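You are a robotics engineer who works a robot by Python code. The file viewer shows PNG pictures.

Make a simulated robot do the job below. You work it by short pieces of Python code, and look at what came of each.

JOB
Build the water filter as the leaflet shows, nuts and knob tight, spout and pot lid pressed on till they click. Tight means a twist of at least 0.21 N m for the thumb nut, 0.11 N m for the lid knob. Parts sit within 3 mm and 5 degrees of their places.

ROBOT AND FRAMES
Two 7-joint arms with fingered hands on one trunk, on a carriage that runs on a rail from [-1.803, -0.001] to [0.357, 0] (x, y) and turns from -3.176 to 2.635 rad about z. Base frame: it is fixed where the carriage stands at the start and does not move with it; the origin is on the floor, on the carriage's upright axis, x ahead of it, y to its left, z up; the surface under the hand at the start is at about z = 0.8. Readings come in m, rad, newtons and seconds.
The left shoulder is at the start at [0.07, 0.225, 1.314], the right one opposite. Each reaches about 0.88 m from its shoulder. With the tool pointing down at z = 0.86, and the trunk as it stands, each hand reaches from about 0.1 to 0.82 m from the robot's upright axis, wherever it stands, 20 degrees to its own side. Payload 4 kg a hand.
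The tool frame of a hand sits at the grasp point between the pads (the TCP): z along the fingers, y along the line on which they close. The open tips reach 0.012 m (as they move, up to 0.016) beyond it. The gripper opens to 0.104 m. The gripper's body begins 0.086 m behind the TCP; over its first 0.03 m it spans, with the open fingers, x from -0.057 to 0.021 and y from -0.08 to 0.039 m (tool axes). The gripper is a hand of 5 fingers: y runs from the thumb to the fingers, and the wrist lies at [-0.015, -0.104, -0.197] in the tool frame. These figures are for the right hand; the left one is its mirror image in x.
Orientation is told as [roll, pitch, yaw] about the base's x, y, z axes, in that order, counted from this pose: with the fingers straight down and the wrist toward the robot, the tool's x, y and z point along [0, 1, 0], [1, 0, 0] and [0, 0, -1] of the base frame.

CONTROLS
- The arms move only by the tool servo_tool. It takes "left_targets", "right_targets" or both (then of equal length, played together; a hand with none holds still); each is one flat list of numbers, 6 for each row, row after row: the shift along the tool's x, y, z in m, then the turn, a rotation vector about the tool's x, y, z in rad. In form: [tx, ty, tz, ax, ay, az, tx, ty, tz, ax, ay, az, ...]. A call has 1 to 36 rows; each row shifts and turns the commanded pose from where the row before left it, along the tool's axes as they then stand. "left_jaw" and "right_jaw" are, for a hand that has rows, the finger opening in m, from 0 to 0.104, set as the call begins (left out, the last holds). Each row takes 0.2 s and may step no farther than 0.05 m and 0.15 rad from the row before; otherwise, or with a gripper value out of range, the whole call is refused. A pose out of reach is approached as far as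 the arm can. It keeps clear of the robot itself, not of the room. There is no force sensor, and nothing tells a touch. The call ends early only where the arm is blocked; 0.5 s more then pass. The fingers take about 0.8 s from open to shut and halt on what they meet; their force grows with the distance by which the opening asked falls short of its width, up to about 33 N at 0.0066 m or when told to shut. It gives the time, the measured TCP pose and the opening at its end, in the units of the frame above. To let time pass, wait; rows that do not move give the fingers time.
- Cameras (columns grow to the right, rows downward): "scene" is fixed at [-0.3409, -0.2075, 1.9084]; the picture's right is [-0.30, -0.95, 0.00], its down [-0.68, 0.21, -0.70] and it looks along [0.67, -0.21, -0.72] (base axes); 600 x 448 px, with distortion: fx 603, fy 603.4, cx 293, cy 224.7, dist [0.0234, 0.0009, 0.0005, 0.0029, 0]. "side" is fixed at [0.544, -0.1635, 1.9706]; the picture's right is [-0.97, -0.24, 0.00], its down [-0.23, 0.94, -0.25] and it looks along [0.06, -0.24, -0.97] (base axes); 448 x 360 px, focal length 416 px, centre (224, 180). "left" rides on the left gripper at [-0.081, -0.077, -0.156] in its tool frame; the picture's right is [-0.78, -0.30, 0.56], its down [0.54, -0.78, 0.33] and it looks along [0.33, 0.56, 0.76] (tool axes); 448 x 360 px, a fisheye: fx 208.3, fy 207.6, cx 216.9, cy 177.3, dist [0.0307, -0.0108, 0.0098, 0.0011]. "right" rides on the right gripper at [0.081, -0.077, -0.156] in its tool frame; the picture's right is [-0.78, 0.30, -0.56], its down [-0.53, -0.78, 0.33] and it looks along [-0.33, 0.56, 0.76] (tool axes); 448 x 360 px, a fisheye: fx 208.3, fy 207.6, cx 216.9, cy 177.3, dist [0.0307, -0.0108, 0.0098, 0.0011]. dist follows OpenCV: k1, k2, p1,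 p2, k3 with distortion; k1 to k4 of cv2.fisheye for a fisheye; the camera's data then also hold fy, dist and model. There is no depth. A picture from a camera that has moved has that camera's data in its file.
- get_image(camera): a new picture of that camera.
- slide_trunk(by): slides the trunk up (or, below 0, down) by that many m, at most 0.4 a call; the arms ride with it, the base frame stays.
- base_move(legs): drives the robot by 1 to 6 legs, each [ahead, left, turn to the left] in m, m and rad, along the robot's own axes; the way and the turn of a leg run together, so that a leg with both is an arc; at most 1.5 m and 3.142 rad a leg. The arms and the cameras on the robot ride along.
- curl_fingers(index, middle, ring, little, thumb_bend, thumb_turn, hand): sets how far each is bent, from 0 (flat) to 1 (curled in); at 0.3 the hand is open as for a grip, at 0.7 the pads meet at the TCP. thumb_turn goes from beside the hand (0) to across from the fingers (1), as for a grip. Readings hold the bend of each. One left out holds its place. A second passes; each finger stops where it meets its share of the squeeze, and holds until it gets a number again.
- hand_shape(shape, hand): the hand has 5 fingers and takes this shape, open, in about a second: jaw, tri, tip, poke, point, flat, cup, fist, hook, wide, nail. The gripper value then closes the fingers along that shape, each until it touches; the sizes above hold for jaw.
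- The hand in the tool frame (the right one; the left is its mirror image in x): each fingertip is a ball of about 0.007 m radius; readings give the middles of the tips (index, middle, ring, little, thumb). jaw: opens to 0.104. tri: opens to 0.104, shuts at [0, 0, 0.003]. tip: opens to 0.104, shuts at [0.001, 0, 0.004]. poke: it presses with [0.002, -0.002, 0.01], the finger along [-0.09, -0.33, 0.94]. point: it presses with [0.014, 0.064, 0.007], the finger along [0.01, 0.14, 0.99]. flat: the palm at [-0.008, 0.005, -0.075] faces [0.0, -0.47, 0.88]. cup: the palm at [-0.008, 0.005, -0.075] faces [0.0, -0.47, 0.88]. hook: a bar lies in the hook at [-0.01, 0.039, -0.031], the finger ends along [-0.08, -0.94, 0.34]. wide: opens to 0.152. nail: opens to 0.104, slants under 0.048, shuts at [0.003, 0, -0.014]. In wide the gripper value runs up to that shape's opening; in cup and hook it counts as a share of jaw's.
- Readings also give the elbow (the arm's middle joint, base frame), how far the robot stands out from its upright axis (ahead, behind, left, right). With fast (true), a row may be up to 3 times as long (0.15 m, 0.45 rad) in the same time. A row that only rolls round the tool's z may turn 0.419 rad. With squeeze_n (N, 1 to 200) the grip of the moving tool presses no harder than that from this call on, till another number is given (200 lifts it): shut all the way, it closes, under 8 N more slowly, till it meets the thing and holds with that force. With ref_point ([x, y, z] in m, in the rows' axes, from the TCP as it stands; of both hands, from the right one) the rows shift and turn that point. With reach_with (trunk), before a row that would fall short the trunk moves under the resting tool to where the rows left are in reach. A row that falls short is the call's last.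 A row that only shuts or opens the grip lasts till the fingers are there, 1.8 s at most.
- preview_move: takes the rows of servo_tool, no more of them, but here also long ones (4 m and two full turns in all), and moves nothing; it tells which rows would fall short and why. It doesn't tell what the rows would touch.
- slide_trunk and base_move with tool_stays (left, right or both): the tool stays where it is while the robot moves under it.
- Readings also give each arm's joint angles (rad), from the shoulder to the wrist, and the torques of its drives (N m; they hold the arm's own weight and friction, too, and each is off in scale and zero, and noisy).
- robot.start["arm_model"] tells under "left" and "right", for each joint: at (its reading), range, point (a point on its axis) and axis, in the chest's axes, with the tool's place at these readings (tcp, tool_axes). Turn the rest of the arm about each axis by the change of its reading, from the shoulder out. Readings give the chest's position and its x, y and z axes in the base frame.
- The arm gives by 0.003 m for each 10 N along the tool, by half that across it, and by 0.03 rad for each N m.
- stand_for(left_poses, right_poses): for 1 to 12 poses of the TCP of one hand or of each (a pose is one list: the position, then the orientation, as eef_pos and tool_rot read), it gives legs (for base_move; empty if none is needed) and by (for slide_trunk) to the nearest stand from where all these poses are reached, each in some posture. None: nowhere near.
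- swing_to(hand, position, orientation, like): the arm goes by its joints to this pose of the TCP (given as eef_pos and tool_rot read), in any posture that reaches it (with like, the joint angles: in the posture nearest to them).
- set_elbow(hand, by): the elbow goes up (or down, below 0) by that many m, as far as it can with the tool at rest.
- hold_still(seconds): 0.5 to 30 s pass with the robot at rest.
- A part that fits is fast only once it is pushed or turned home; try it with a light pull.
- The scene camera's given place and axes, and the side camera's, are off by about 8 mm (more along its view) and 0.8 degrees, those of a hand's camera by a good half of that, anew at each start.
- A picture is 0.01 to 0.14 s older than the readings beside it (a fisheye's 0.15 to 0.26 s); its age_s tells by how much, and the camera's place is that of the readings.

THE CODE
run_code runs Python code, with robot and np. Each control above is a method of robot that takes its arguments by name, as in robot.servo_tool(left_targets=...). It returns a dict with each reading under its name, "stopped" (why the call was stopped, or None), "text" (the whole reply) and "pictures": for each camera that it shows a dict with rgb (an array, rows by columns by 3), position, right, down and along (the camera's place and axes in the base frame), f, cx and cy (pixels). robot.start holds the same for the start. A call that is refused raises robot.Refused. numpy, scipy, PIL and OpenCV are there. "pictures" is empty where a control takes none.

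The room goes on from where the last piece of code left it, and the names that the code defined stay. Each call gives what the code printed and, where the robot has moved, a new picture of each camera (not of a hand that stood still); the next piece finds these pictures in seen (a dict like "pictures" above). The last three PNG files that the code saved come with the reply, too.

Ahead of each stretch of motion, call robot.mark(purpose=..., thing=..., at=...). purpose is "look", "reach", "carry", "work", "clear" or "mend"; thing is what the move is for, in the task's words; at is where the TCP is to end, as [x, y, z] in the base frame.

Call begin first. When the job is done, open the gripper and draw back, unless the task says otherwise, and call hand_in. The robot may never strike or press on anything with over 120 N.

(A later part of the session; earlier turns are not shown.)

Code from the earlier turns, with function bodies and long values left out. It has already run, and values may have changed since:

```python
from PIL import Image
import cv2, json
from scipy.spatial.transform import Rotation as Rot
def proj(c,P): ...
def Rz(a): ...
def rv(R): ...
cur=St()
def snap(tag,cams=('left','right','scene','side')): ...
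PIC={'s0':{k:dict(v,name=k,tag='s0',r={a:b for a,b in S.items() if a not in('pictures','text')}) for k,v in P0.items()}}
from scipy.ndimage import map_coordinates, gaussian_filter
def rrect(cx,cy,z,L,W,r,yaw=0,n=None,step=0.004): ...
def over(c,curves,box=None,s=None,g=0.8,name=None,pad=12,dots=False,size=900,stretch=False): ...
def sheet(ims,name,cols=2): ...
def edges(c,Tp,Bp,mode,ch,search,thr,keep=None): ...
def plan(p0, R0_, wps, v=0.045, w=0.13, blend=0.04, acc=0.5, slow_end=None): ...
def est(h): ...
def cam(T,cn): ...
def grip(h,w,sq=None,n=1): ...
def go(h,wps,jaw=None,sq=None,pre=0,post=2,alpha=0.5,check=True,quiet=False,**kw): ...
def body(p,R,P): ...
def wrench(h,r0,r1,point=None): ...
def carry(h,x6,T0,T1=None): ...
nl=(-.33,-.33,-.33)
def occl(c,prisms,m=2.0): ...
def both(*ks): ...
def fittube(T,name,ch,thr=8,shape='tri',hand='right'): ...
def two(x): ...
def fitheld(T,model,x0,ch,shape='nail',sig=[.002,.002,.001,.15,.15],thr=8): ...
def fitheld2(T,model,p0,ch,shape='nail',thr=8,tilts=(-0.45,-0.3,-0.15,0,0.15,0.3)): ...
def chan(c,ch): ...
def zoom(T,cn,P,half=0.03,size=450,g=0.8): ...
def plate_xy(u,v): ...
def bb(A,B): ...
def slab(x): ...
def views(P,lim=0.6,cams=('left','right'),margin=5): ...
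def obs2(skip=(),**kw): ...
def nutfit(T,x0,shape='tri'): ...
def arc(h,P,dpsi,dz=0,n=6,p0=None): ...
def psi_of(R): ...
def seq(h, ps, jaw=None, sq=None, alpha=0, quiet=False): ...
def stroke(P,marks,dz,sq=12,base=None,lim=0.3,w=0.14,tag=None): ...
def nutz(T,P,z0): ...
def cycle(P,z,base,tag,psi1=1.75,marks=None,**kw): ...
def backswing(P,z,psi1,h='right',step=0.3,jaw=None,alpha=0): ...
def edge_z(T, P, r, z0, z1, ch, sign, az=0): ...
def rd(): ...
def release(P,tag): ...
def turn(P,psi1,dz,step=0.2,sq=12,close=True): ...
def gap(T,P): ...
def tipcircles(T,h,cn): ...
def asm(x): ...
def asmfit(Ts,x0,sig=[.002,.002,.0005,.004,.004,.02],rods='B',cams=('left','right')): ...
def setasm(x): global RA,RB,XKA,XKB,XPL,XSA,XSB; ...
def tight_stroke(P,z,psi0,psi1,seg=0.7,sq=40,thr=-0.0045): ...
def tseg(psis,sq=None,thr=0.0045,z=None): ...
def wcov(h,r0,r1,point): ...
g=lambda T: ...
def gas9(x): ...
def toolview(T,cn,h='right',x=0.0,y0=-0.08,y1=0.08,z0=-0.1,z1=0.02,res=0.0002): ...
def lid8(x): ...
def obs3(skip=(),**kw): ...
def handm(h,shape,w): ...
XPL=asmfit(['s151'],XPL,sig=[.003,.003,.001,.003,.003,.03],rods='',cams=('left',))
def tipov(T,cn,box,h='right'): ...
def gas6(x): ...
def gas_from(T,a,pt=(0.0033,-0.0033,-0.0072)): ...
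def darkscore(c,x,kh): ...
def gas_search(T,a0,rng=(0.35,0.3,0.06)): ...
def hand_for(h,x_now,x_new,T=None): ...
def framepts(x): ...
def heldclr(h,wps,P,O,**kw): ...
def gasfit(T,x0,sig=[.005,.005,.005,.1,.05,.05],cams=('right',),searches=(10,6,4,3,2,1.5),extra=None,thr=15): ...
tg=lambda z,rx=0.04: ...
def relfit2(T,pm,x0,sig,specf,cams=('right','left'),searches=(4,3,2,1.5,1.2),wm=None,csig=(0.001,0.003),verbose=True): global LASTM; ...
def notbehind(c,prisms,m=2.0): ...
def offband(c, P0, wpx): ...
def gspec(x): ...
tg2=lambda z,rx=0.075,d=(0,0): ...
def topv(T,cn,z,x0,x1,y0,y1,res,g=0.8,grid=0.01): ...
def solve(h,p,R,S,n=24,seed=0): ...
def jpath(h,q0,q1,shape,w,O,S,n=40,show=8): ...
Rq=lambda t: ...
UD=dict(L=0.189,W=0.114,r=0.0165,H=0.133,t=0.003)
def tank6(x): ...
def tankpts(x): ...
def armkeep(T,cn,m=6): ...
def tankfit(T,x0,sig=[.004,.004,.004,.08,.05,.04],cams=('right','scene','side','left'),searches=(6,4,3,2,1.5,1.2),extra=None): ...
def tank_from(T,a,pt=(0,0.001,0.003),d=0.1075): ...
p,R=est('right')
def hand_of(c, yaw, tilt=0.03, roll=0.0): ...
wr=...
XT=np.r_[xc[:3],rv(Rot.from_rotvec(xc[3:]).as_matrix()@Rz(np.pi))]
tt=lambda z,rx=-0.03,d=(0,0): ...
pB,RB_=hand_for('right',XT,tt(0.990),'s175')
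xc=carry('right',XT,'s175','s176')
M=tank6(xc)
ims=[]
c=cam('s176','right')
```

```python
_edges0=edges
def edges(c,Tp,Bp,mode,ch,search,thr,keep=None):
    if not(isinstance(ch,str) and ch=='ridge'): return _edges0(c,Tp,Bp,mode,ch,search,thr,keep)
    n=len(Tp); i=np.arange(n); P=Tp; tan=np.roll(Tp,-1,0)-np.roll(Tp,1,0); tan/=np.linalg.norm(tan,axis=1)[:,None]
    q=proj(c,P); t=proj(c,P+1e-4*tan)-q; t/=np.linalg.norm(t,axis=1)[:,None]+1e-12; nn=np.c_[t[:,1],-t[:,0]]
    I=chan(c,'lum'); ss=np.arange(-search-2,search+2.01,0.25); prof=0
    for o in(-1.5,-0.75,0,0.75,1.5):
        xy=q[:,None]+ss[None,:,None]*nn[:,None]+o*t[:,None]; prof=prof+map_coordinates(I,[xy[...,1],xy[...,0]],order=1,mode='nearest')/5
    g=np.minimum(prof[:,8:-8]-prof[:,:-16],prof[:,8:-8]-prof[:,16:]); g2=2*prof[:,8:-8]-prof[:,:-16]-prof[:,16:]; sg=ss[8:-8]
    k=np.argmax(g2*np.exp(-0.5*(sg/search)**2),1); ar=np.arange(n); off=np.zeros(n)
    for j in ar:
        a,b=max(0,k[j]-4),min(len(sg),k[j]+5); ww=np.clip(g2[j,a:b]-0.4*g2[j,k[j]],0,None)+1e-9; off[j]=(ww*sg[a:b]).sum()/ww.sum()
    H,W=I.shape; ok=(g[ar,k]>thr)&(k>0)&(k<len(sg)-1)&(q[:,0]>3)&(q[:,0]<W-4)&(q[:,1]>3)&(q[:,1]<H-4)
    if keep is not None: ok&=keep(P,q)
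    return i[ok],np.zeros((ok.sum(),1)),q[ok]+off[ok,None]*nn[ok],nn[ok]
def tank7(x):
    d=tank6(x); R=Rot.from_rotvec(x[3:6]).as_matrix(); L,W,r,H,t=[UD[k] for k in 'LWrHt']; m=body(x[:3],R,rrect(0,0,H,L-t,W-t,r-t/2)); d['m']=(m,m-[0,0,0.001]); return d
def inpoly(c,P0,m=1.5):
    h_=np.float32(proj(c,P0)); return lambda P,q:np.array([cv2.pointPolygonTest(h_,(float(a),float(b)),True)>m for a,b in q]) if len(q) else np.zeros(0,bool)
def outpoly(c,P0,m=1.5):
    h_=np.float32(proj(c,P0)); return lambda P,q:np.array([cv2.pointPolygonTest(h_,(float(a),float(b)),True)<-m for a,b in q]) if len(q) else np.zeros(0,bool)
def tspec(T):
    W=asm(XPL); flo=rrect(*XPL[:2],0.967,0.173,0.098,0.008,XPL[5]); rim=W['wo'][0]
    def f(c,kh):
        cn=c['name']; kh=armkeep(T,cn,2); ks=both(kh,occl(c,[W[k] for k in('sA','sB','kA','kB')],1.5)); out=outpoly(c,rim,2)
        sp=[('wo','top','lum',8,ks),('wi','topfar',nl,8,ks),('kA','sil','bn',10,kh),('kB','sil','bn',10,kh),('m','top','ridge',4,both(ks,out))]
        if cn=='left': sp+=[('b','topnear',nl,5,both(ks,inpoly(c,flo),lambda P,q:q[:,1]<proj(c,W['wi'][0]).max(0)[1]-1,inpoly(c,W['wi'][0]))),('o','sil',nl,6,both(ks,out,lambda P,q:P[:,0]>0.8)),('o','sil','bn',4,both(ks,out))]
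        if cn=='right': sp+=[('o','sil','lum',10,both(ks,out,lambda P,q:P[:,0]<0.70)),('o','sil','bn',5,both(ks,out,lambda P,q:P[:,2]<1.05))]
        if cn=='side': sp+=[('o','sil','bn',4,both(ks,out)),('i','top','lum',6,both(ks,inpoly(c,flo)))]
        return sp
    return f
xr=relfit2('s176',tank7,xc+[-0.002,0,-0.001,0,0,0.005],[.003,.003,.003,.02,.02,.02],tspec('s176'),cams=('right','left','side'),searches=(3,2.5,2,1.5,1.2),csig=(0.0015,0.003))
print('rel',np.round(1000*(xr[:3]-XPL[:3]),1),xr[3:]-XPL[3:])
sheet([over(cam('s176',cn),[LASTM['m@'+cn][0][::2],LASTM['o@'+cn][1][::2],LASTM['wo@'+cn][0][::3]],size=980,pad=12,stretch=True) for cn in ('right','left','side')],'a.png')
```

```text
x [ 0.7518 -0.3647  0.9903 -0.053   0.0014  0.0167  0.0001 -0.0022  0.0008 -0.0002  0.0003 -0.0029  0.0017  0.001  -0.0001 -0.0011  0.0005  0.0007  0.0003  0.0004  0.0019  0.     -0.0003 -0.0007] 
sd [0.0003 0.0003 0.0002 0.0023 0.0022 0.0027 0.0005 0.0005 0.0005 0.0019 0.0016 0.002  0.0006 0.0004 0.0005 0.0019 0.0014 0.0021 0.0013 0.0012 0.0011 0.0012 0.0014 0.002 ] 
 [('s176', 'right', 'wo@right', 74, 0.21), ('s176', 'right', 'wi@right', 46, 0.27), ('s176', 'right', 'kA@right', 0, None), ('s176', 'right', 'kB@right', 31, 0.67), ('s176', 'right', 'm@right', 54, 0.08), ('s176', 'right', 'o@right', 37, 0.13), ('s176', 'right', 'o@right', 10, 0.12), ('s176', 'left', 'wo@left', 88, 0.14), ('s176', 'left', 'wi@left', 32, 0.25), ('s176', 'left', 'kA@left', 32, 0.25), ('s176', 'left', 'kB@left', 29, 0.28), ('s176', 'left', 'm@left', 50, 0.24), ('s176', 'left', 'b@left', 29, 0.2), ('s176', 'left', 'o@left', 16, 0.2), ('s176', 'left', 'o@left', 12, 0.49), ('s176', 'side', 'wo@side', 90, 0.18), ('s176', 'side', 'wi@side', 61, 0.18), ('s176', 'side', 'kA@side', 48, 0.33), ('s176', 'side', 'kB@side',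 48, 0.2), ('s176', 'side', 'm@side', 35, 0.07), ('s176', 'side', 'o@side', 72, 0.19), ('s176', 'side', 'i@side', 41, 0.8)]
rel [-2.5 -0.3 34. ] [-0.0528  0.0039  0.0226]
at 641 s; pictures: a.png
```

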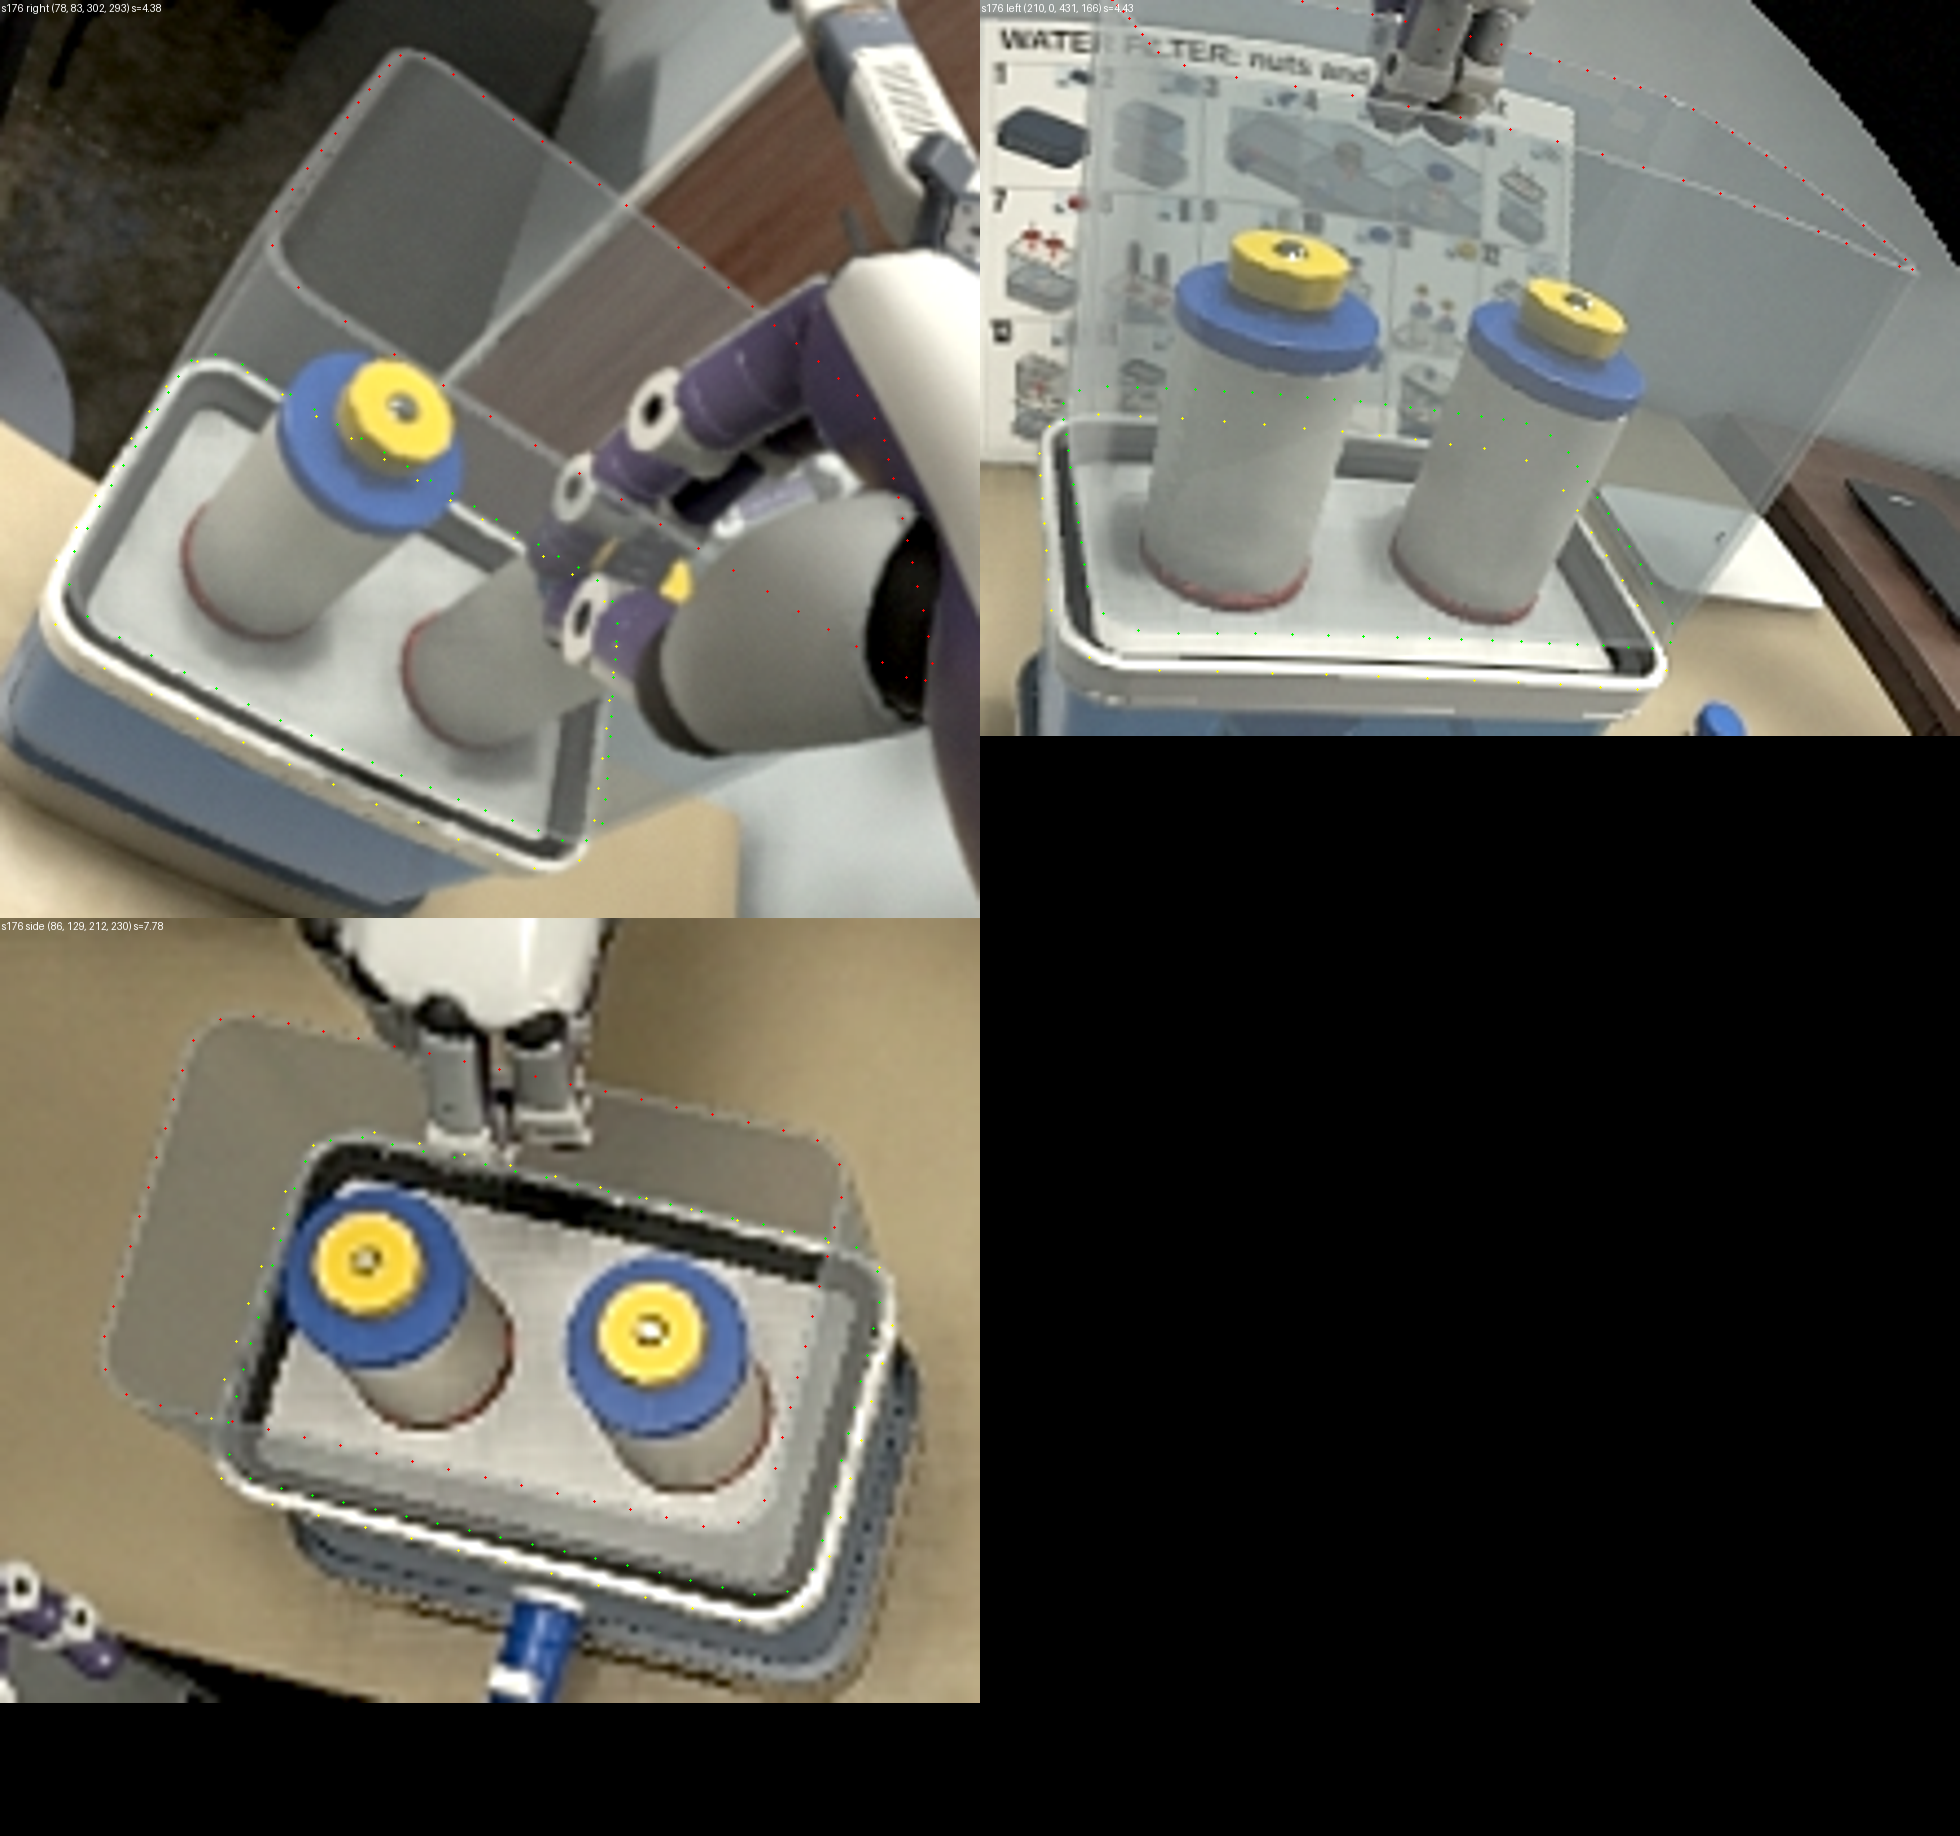

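```python
pB,RB_=hand_for('right',xr,tt(0.982,-0.04),'s176'); r0=rd(); p,R=est('right')
go('right',[(pB+[0,0,0.003],RB_),(pB,RB_)],v=0.004,blend=0.001,post=4,alpha=0.3)
snap('s177'); print(cur.r['right_fingertips'],wrench('right',r0,cur.r))
xc=carry('right',xr,'s176','s177'); print(xc)
xr=relfit2('s177',tank7,xc,[.003,.003,.003,.02,.02,.02],tspec('s177'),cams=('right','left','side'),searches=(2.5,2,1.5,1.2),csig=(0.0015,0.003))
print('rel',np.round(1000*(xr[:3]-XPL[:3]),1),xr[3:]-XPL[3:])
sheet([over(cam('s177',cn),[LASTM['o@'+cn][1][::3]],size=980,pad=12) for cn in ('right','left','side')],'a.png')
```

```text
right 8 rows; at [ 0.7543 -0.4184  1.0949] err mm [-0.   1.   0.4] rot [-1.  0.  2.] w 0.0 q [1.257, 0.206, -1.089, 0.763, 1.997, -1.766, -1.682] elb [0.4519, -0.4705, 1.2486] tq [21.39, -0.72, 6.58, 3.61, 1.38, -0.11, 0.21]
[[0.0085, 0.0057, 0.0036], [-0.0094, 0.0068, 0.0046], [-0.0245, -0.0049, -0.0653], [-0.037, -0.0056, -0.0709], [-0.0001, -0.0049, 0.0021]] [-0.65 -0.25 -0.42  0.06 -0.12 -0.05]
[ 0.7536 -0.3634  0.9828 -0.0402 -0.     -0.0025]
x [ 0.754  -0.3647  0.983  -0.044   0.0041 -0.0093 -0.0002 -0.0022  0.0006  0.0009 -0.0002 -0.0013  0.0014  0.0007 -0.0004 -0.0019  0.0008  0.001   0.0006  0.0001  0.0012  0.0005 -0.0003 -0.0012] 
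sd [0.0003 0.0003 0.0002 0.0024 0.0022 0.0028 0.0005 0.0005 0.0005 0.0019 0.0016 0.002  0.0006 0.0004 0.0005 0.0019 0.0014 0.0021 0.0013 0.0013 0.0011 0.0013 0.0014 0.0021] 
 [('s177', 'right', 'wo@right', 74, 0.17), ('s177', 'right', 'wi@right', 45, 0.18), ('s177', 'right', 'kA@right', 0, None), ('s177', 'right', 'kB@right', 28, 0.6), ('s177', 'right', 'm@right', 52, 0.09), ('s177', 'right', 'o@right', 35, 0.09), ('s177', 'right', 'o@right', 5, 0.07), ('s177', 'left', 'wo@left', 88, 0.12), ('s177', 'left', 'wi@left', 32, 0.27), ('s177', 'left', 'kA@left', 36, 0.27), ('s177', 'left', 'kB@left', 29, 0.21), ('s177', 'left', 'm@left', 52, 0.16), ('s177', 'left', 'b@left', 30, 0.22), ('s177', 'left', 'o@left', 21, 0.41), ('s177', 'left', 'o@left', 13, 0.88), ('s177', 'side', 'wo@side', 82, 0.22), ('s177', 'side', 'wi@side', 62, 0.53), ('s177', 'side', 'kA@side', 48, 0.3), ('s177', 'side', 'kB@side', 48, 0.21), ('s177', 'side', 'm@side', 30, 0.06), ('s177', 'side', 'o@side', 69, 0.15), ('s177', 'side', 'i@side', 36, 0.89)]
rel [-0.4 -0.3 26.7] [-0.0438  0.0066 -0.0034]
at 643 s; pictures: scene, right, side, a.png
```

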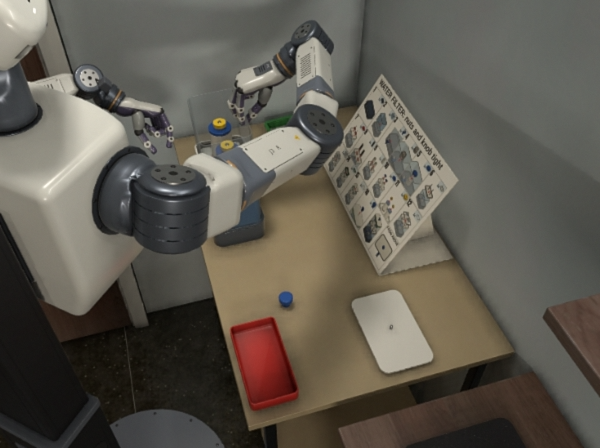

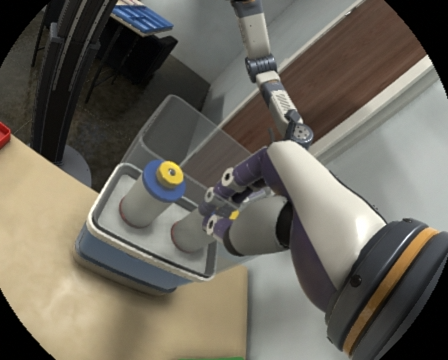

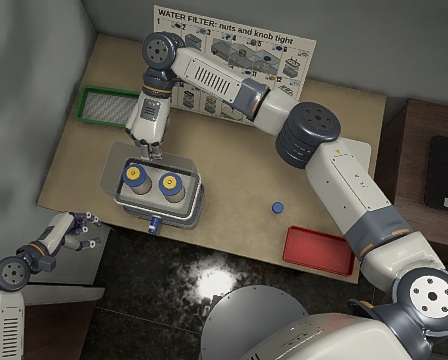

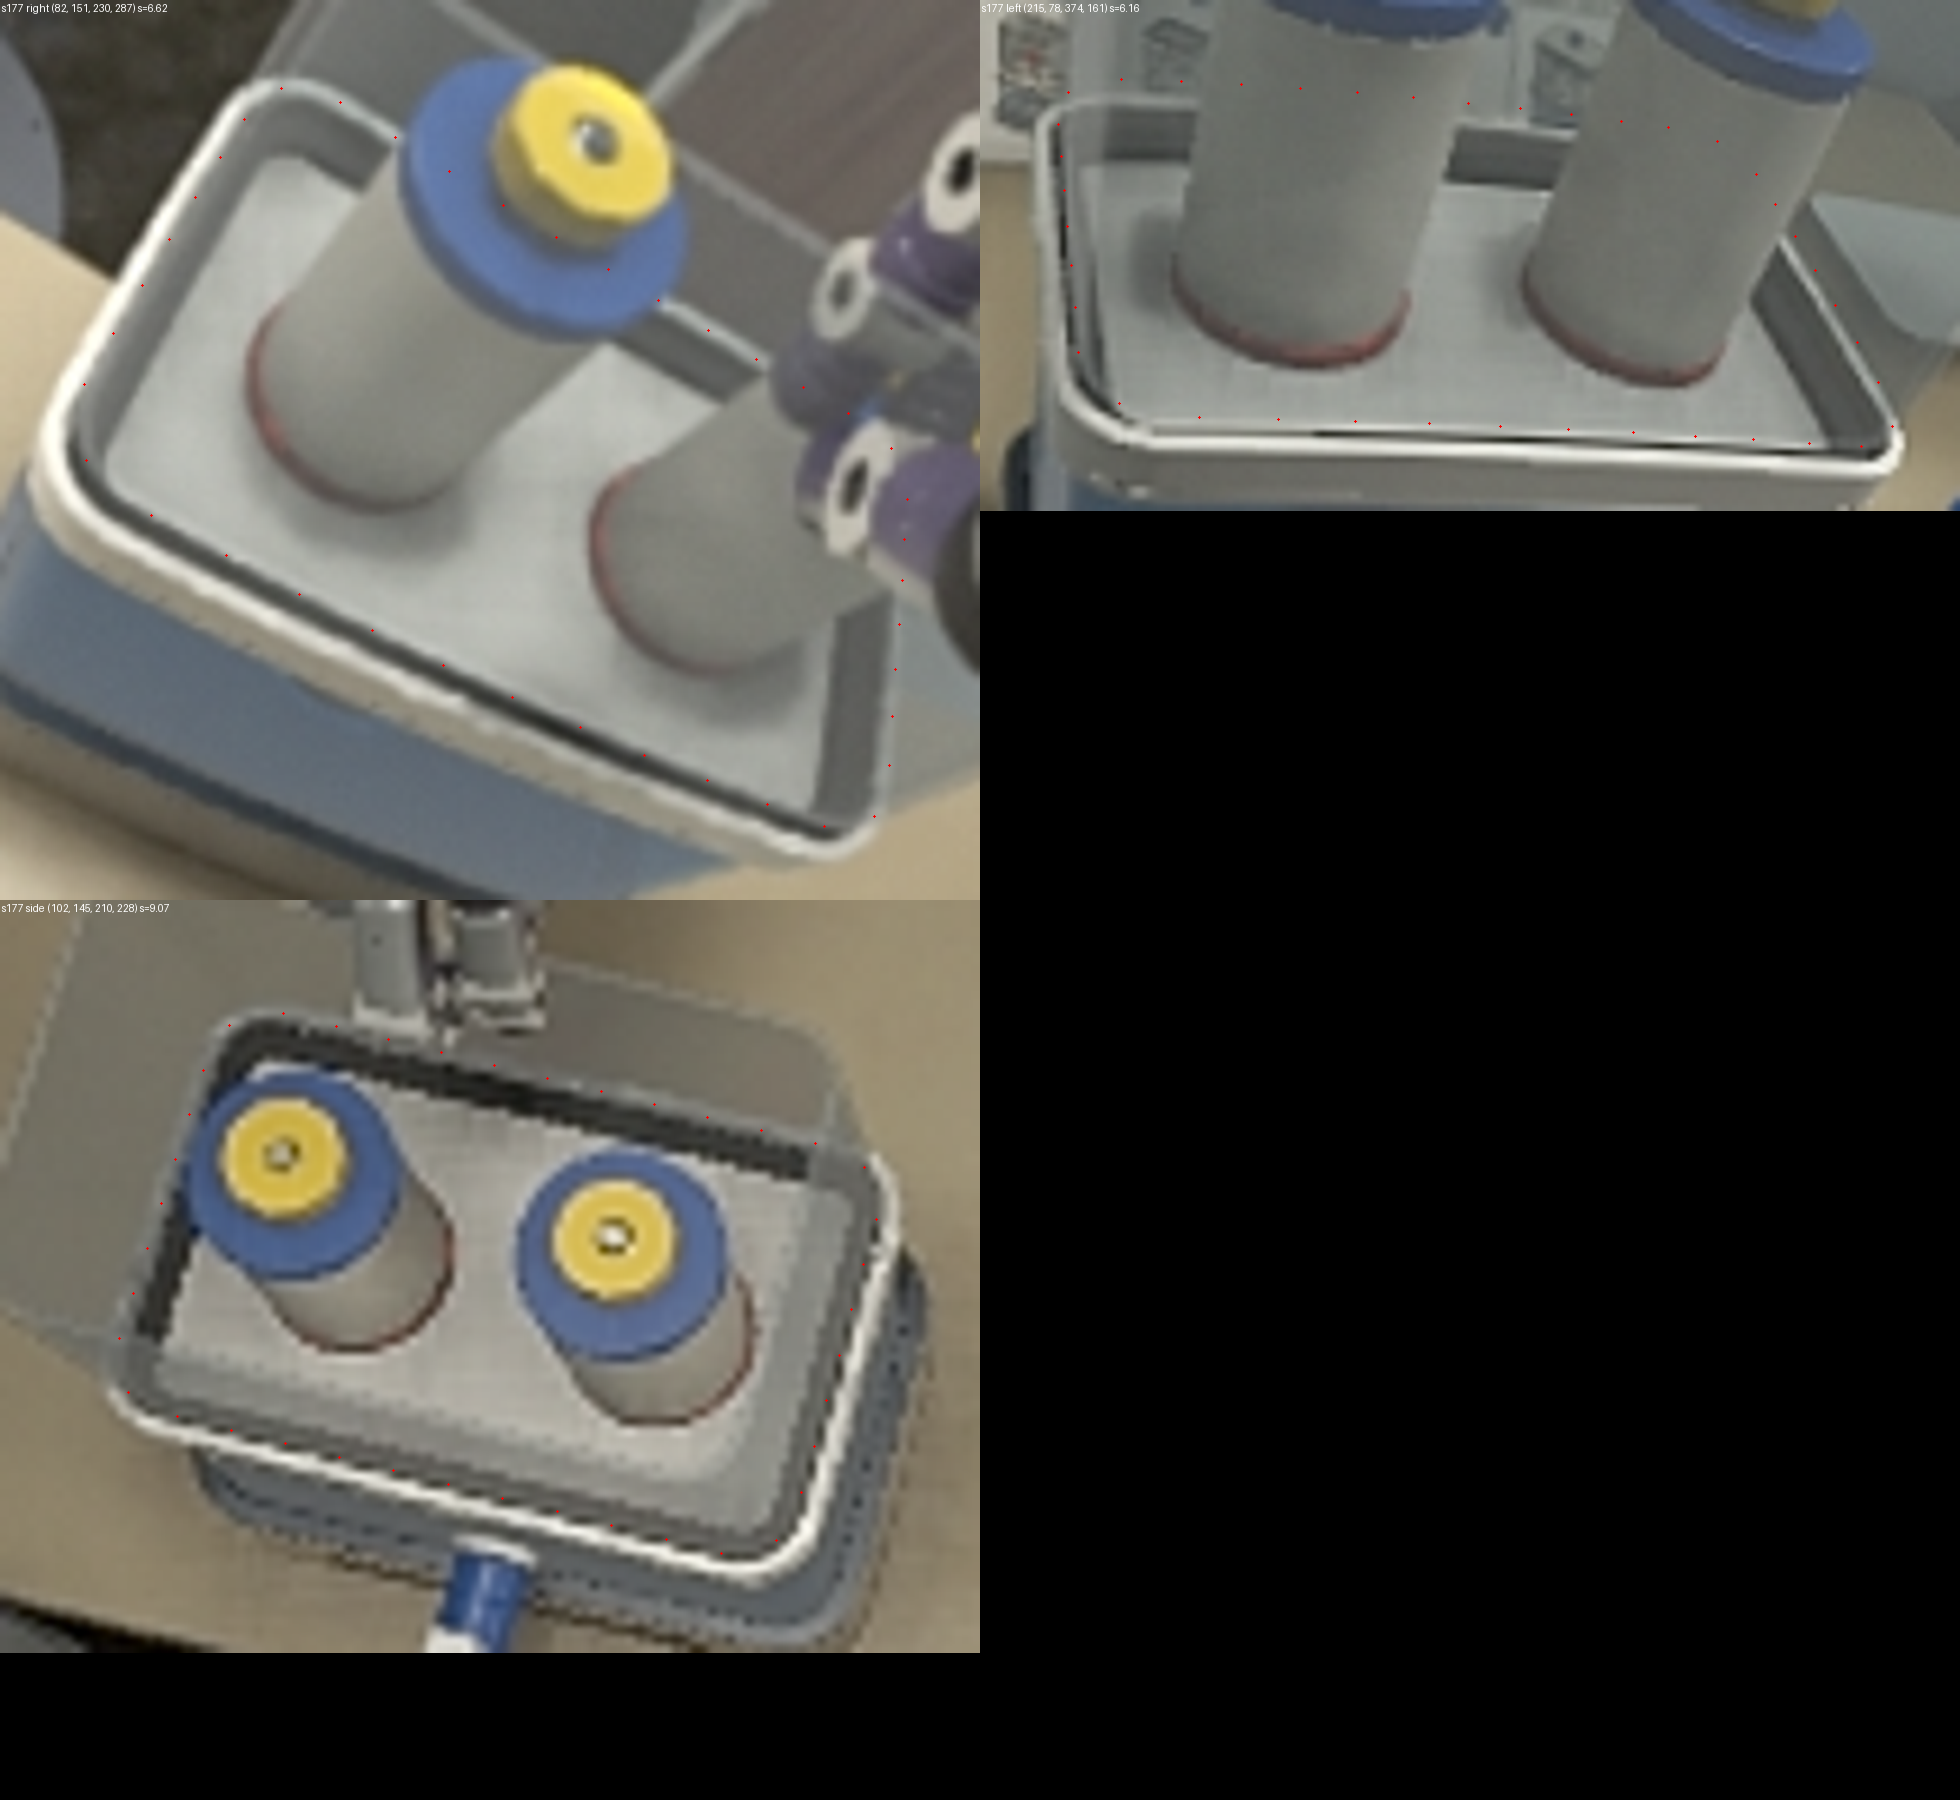

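```python
pB,RB_=hand_for('right',xr,tt(0.978,-0.04),'s177'); pC,RC_=hand_for('right',xr,tt(0.9735,-0.025),'s177'); r0=rd()
go('right',[(pB,RB_),(pC,RC_)],v=0.003,blend=0.001,post=3,alpha=0)
snap('s178'); print(cur.r['right_fingertips'],wrench('right',r0,cur.r))
xc=carry('right',xr,'s177','s178'); print(xc)
def tspec2(T):
    f0=tspec(T)
    return lambda c,kh:[s_ for s_ in f0(c,kh) if s_[0]!='b']
xr=relfit2('s178',tank7,xc,[.003,.003,.003,.02,.02,.02],tspec2('s178'),cams=('right','left','side'),searches=(3,2.5,2,1.5,1.2),csig=(0.0015,0.003))
print('rel',np.round(1000*(xr[:3]-XPL[:3]),1),xr[3:]-XPL[3:])
sheet([over(cam('s178',cn),[LASTM['o@'+cn][1][::6],LASTM['m@'+cn][0][::3]],size=980,pad=12) for cn in ('right','left','side')],'a.png')
```

```text
right 8 rows; at [ 0.7532 -0.4208  1.0849] err mm [-1.2  0.1  0.8] rot [ 5. -1.  2.] w 0.0 q [1.243, 0.192, -1.082, 0.714, 1.997, -1.778, -1.726] elb [0.4545, -0.4666, 1.2452] tq [19.84, -1.5, 5.59, 4.08, 1.2, -0.08, 0.28]
[[0.007, 0.0039, 0.0037], [-0.0091, 0.0051, 0.0024], [-0.0246, -0.0038, -0.0662], [-0.0366, -0.0053, -0.0705], [-0.0007, -0.0013, 0.0014]] [-0.09  2.47 -2.5  -0.14  0.06 -0.05]
[ 0.7532 -0.3643  0.9743 -0.0193 -0.0011 -0.005 ]
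x [ 0.754  -0.3641  0.9732 -0.0261 -0.0028 -0.014  -0.0003 -0.0022  0.0011  0.001  -0.0005 -0.002   0.0017  0.0014  0.0005 -0.0004  0.0013 -0.0007  0.0002  0.0009  0.0018 -0.0005 -0.0002 -0.0007] 
sd [0.0003 0.0004 0.0002 0.0026 0.002  0.0029 0.0005 0.0005 0.0005 0.002  0.0016 0.002  0.0006 0.0004 0.0005 0.0019 0.0015 0.0022 0.0012 0.0013 0.0011 0.0013 0.0013 0.0021] 
 [('s178', 'right', 'wo@right', 70, 0.19), ('s178', 'right', 'wi@right', 43, 0.14), ('s178', 'right', 'kA@right', 0, None), ('s178', 'right', 'kB@right', 29, 0.6), ('s178', 'right', 'm@right', 51, 0.09), ('s178', 'right', 'o@right', 34, 0.1), ('s178', 'right', 'o@right', 3, 0.12), ('s178', 'left', 'wo@left', 83, 0.2), ('s178', 'left', 'wi@left', 32, 0.24), ('s178', 'left', 'kA@left', 29, 0.32), ('s178', 'left', 'kB@left', 29, 0.25), ('s178', 'left', 'm@left', 55, 0.12), ('s178', 'left', 'o@left', 26, 0.48), ('s178', 'left', 'o@left', 16, 0.18), ('s178', 'side', 'wo@side', 84, 0.2), ('s178', 'side', 'wi@side', 59, 0.16), ('s178', 'side', 'kA@side', 48, 0.38), ('s178', 'side', 'kB@side', 48, 0.15), ('s178', 'side', 'm@side', 29, 0.08), ('s178', 'side', 'o@side', 66, 0.13), ('s178', 'side', 'i@side', 42, 0.85)]
rel [-0.4  0.3 16.9] [-0.0259 -0.0003 -0.008 ]
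at 645 s; pictures: scene, right, side, a.png
```

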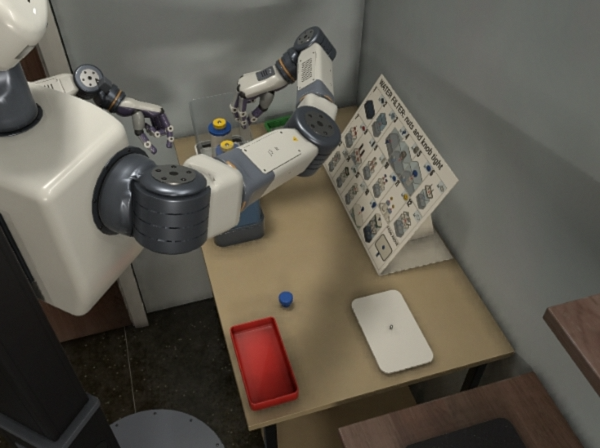

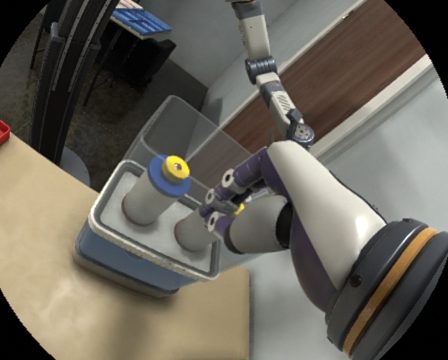

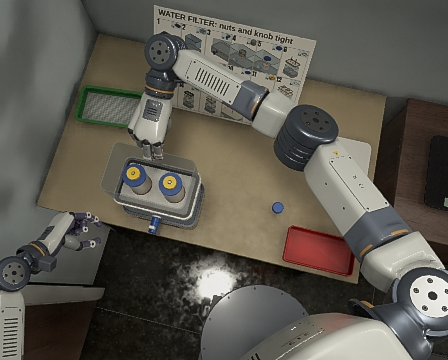

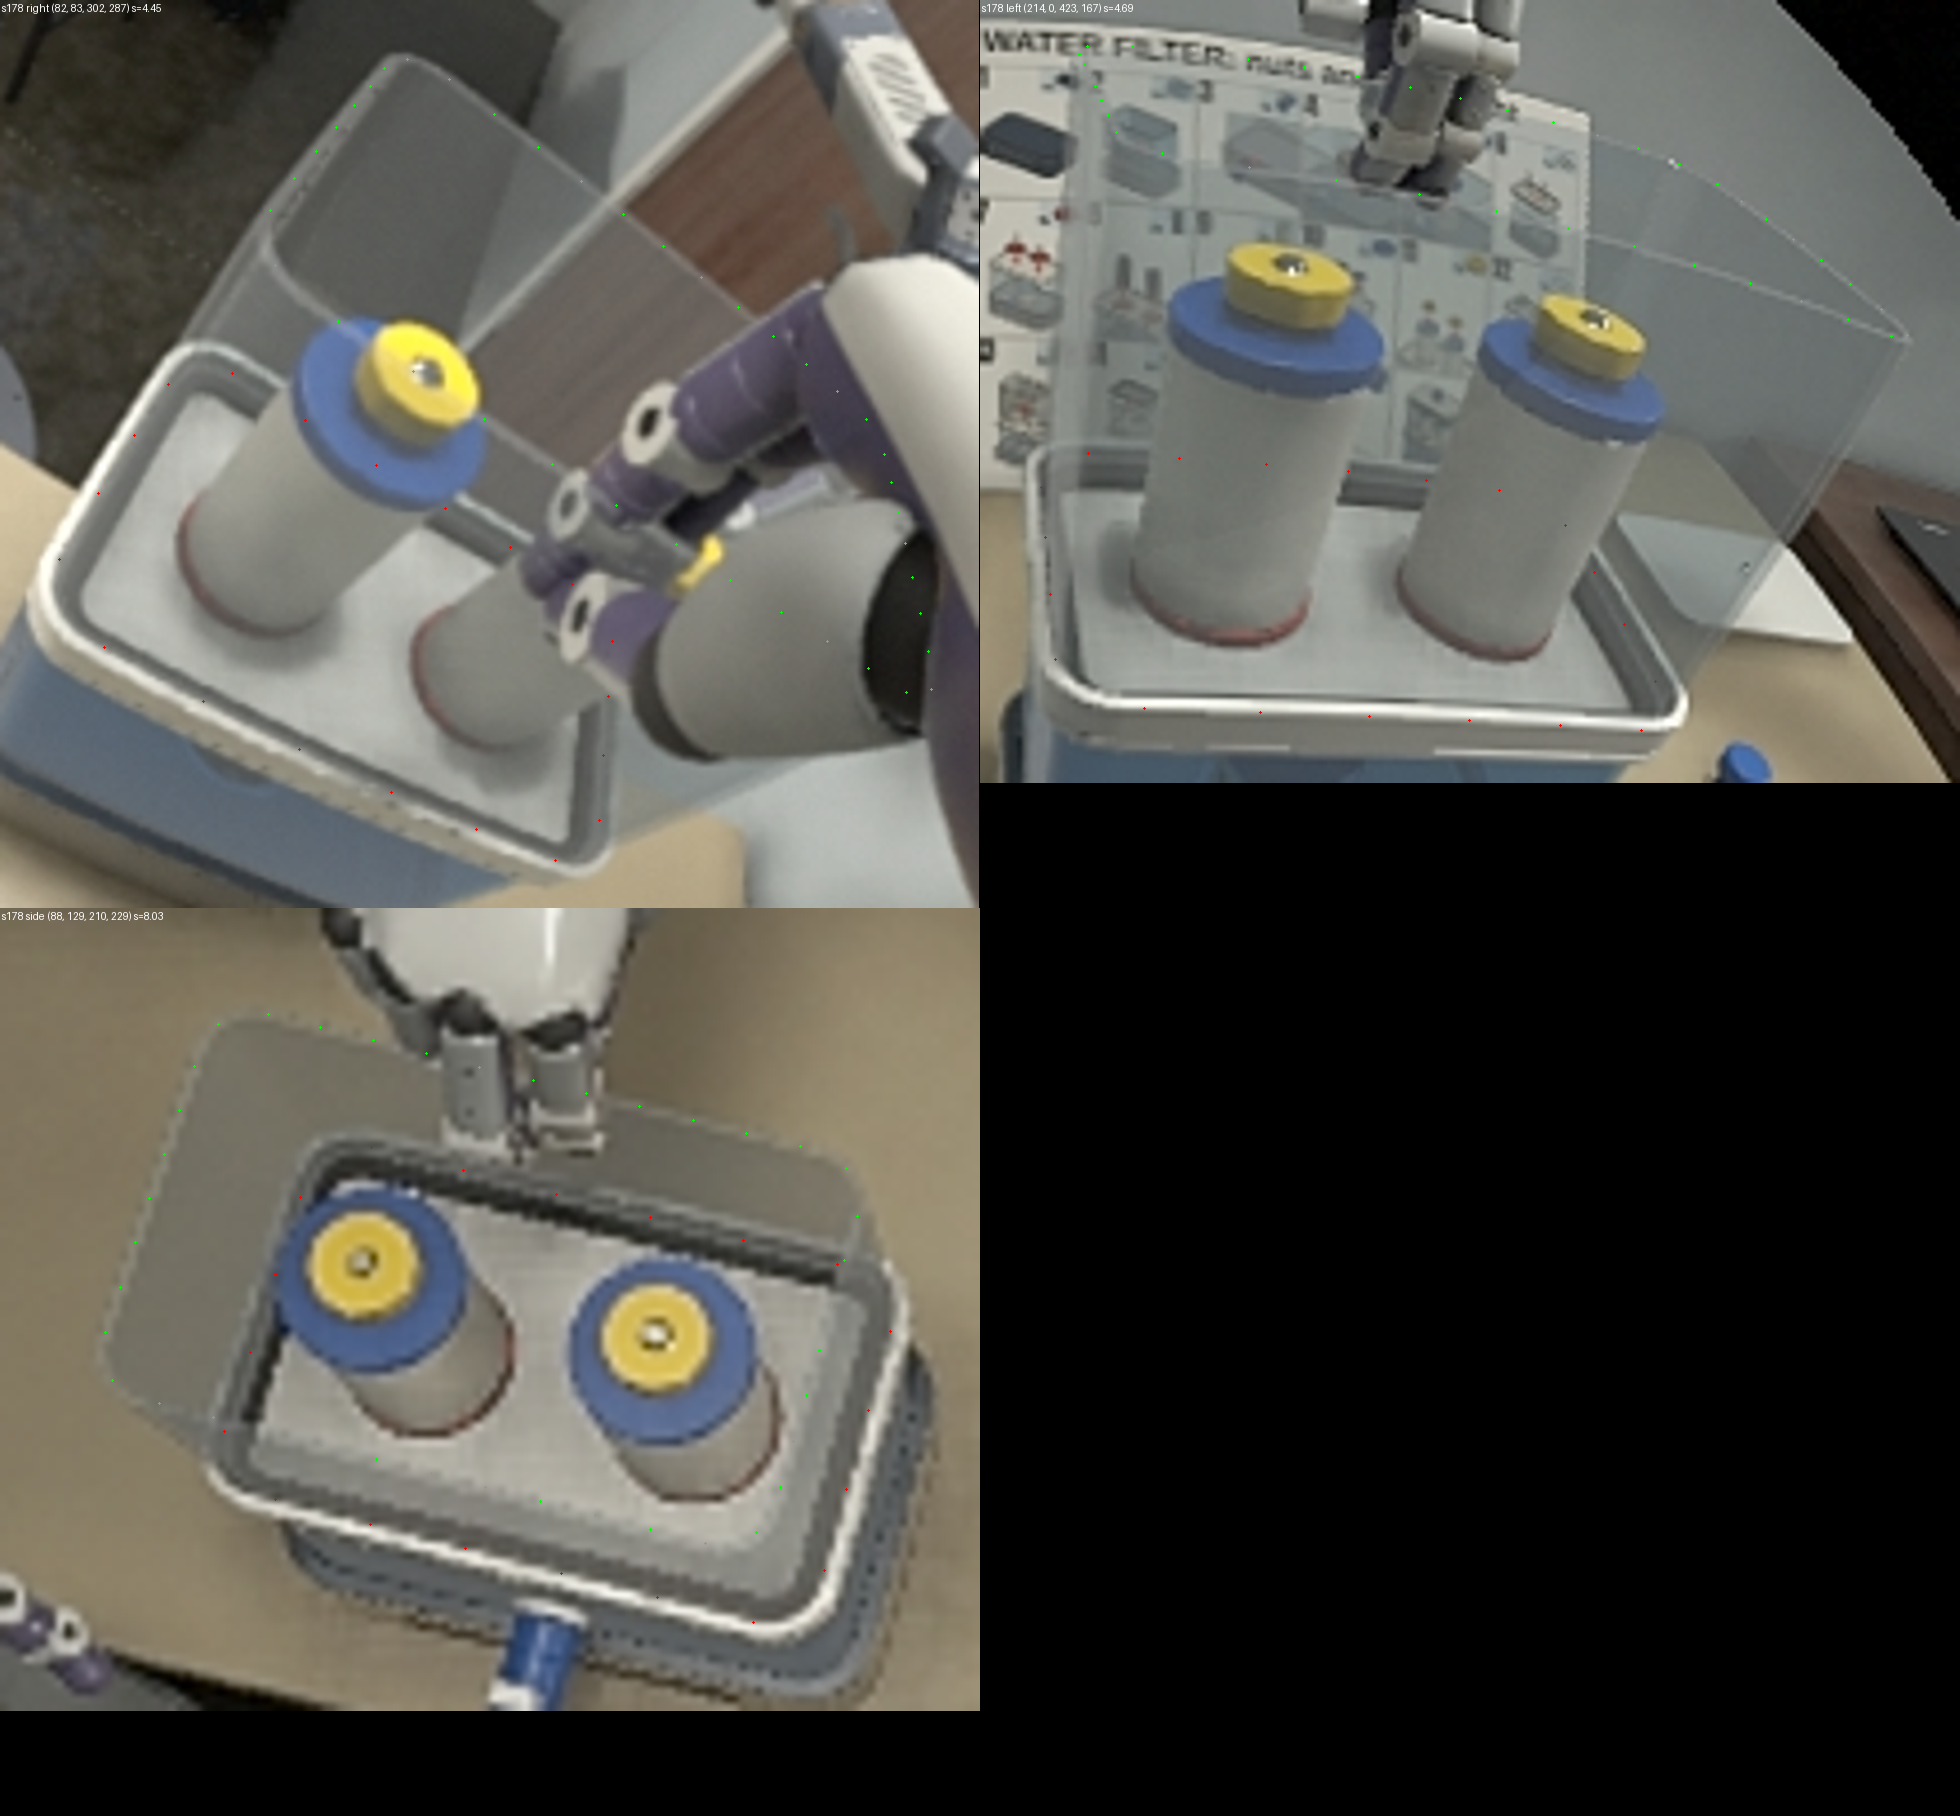

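```python
pC,RC_=hand_for('right',xr,np.r_[xr[:2],0.9702,-0.008,0,XPL[5]-0.004],'s178'); r0=rd()
go('right',[(pC,RC_)],v=0.003,blend=0,post=1,alpha=0); r1=rd()
robot.mark(purpose='clear', thing='upper tank', at=[float(pC[0]),float(pC[1]),1.13])
grip('right',0.024,n=3); print(wrench('right',cur.r,r1))
snap('s179')
xr=relfit2('s179',tank7,np.r_[XPL[:2],0.9697,0,0,XPL[5]],[.003,.003,.003,.02,.02,.02],tspec2('s179'),cams=('right','left','side'),searches=(3,2.5,2,1.5,1.2),csig=(0.0015,0.003))
print('rel',np.round(1000*(xr[:3]-XPL[:3]),1),xr[3:]-XPL[3:])
sheet([over(cam('s179',cn),[LASTM['o@'+cn][1][::6],LASTM['m@'+cn][0][::3]],size=980,pad=12) for cn in ('right','left','side')],'a.png')
```

```text
right 4 rows; at [ 0.7547 -0.4221  1.0807] err mm [-0.3  0.7  0.7] rot [ 3.  4. -2.] w 0.0 q [1.246, 0.171, -1.08, 0.658, 1.998, -1.798, -1.754] elb [0.4638, -0.4597, 1.2445] tq [20.75, -2.14, 5.26, 3.76, 1.14, 0.02, 0.14]
right grip w 0.0249 tips [[0.0096, 0.0195, 0.0039], [-0.0081, 0.0192, 0.0035], [-0.0257, -0.0072, -0.0554], [-0.0354, -0.0081, -0.062], [-0.0004, -0.0197, 0.0028]] bend [0.61, 0.61, 0.95, 0.96, 0.6, 1.0] pos [0.7548, -0.4225, 1.0801] None
[ 1.03  1.76 -0.59 -0.05 -0.01  0.11]
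x [ 0.7545 -0.3634  0.9717  0.0001 -0.001  -0.0103  0.0003 -0.0021  0.0012  0.0011  0.0006 -0.0016  0.0014  0.0009  0.0001 -0.0008  0.0001  0.0002  0.0003  0.0009  0.0022 -0.0004 -0.0001 -0.0005] 
sd [0.0003 0.0004 0.0002 0.0027 0.0021 0.003  0.0005 0.0005 0.0005 0.0021 0.0016 0.002  0.0006 0.0004 0.0005 0.002  0.0015 0.0021 0.0013 0.0013 0.0011 0.0013 0.0013 0.0021] 
 [('s179', 'right', 'wo@right', 69, 0.17), ('s179', 'right', 'wi@right', 37, 0.12), ('s179', 'right', 'kA@right', 0, None), ('s179', 'right', 'kB@right', 27, 0.59), ('s179', 'right', 'm@right', 45, 0.07), ('s179', 'right', 'o@right', 34, 0.1), ('s179', 'right', 'o@right', 1, 0.1), ('s179', 'left', 'wo@left', 83, 0.13), ('s179', 'left', 'wi@left', 32, 0.21), ('s179', 'left', 'kA@left', 33, 0.24), ('s179', 'left', 'kB@left', 25, 0.18), ('s179', 'left', 'm@left', 51, 0.23), ('s179', 'left', 'o@left', 19, 0.26), ('s179', 'left', 'o@left', 13, 0.54), ('s179', 'side', 'wo@side', 80, 0.22), ('s179', 'side', 'wi@side', 52, 0.16), ('s179', 'side', 'kA@side', 48, 0.36), ('s179', 'side', 'kB@side', 48, 0.16), ('s179', 'side', 'm@side', 27, 0.09), ('s179', 'side', 'o@side', 68, 0.14), ('s179', 'side', 'i@side', 39, 0.84)]
rel [ 0.1  0.9 15.4] [ 0.0003  0.0015 -0.0043]
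at 648 s; pictures: scene, right, side, a.png
```

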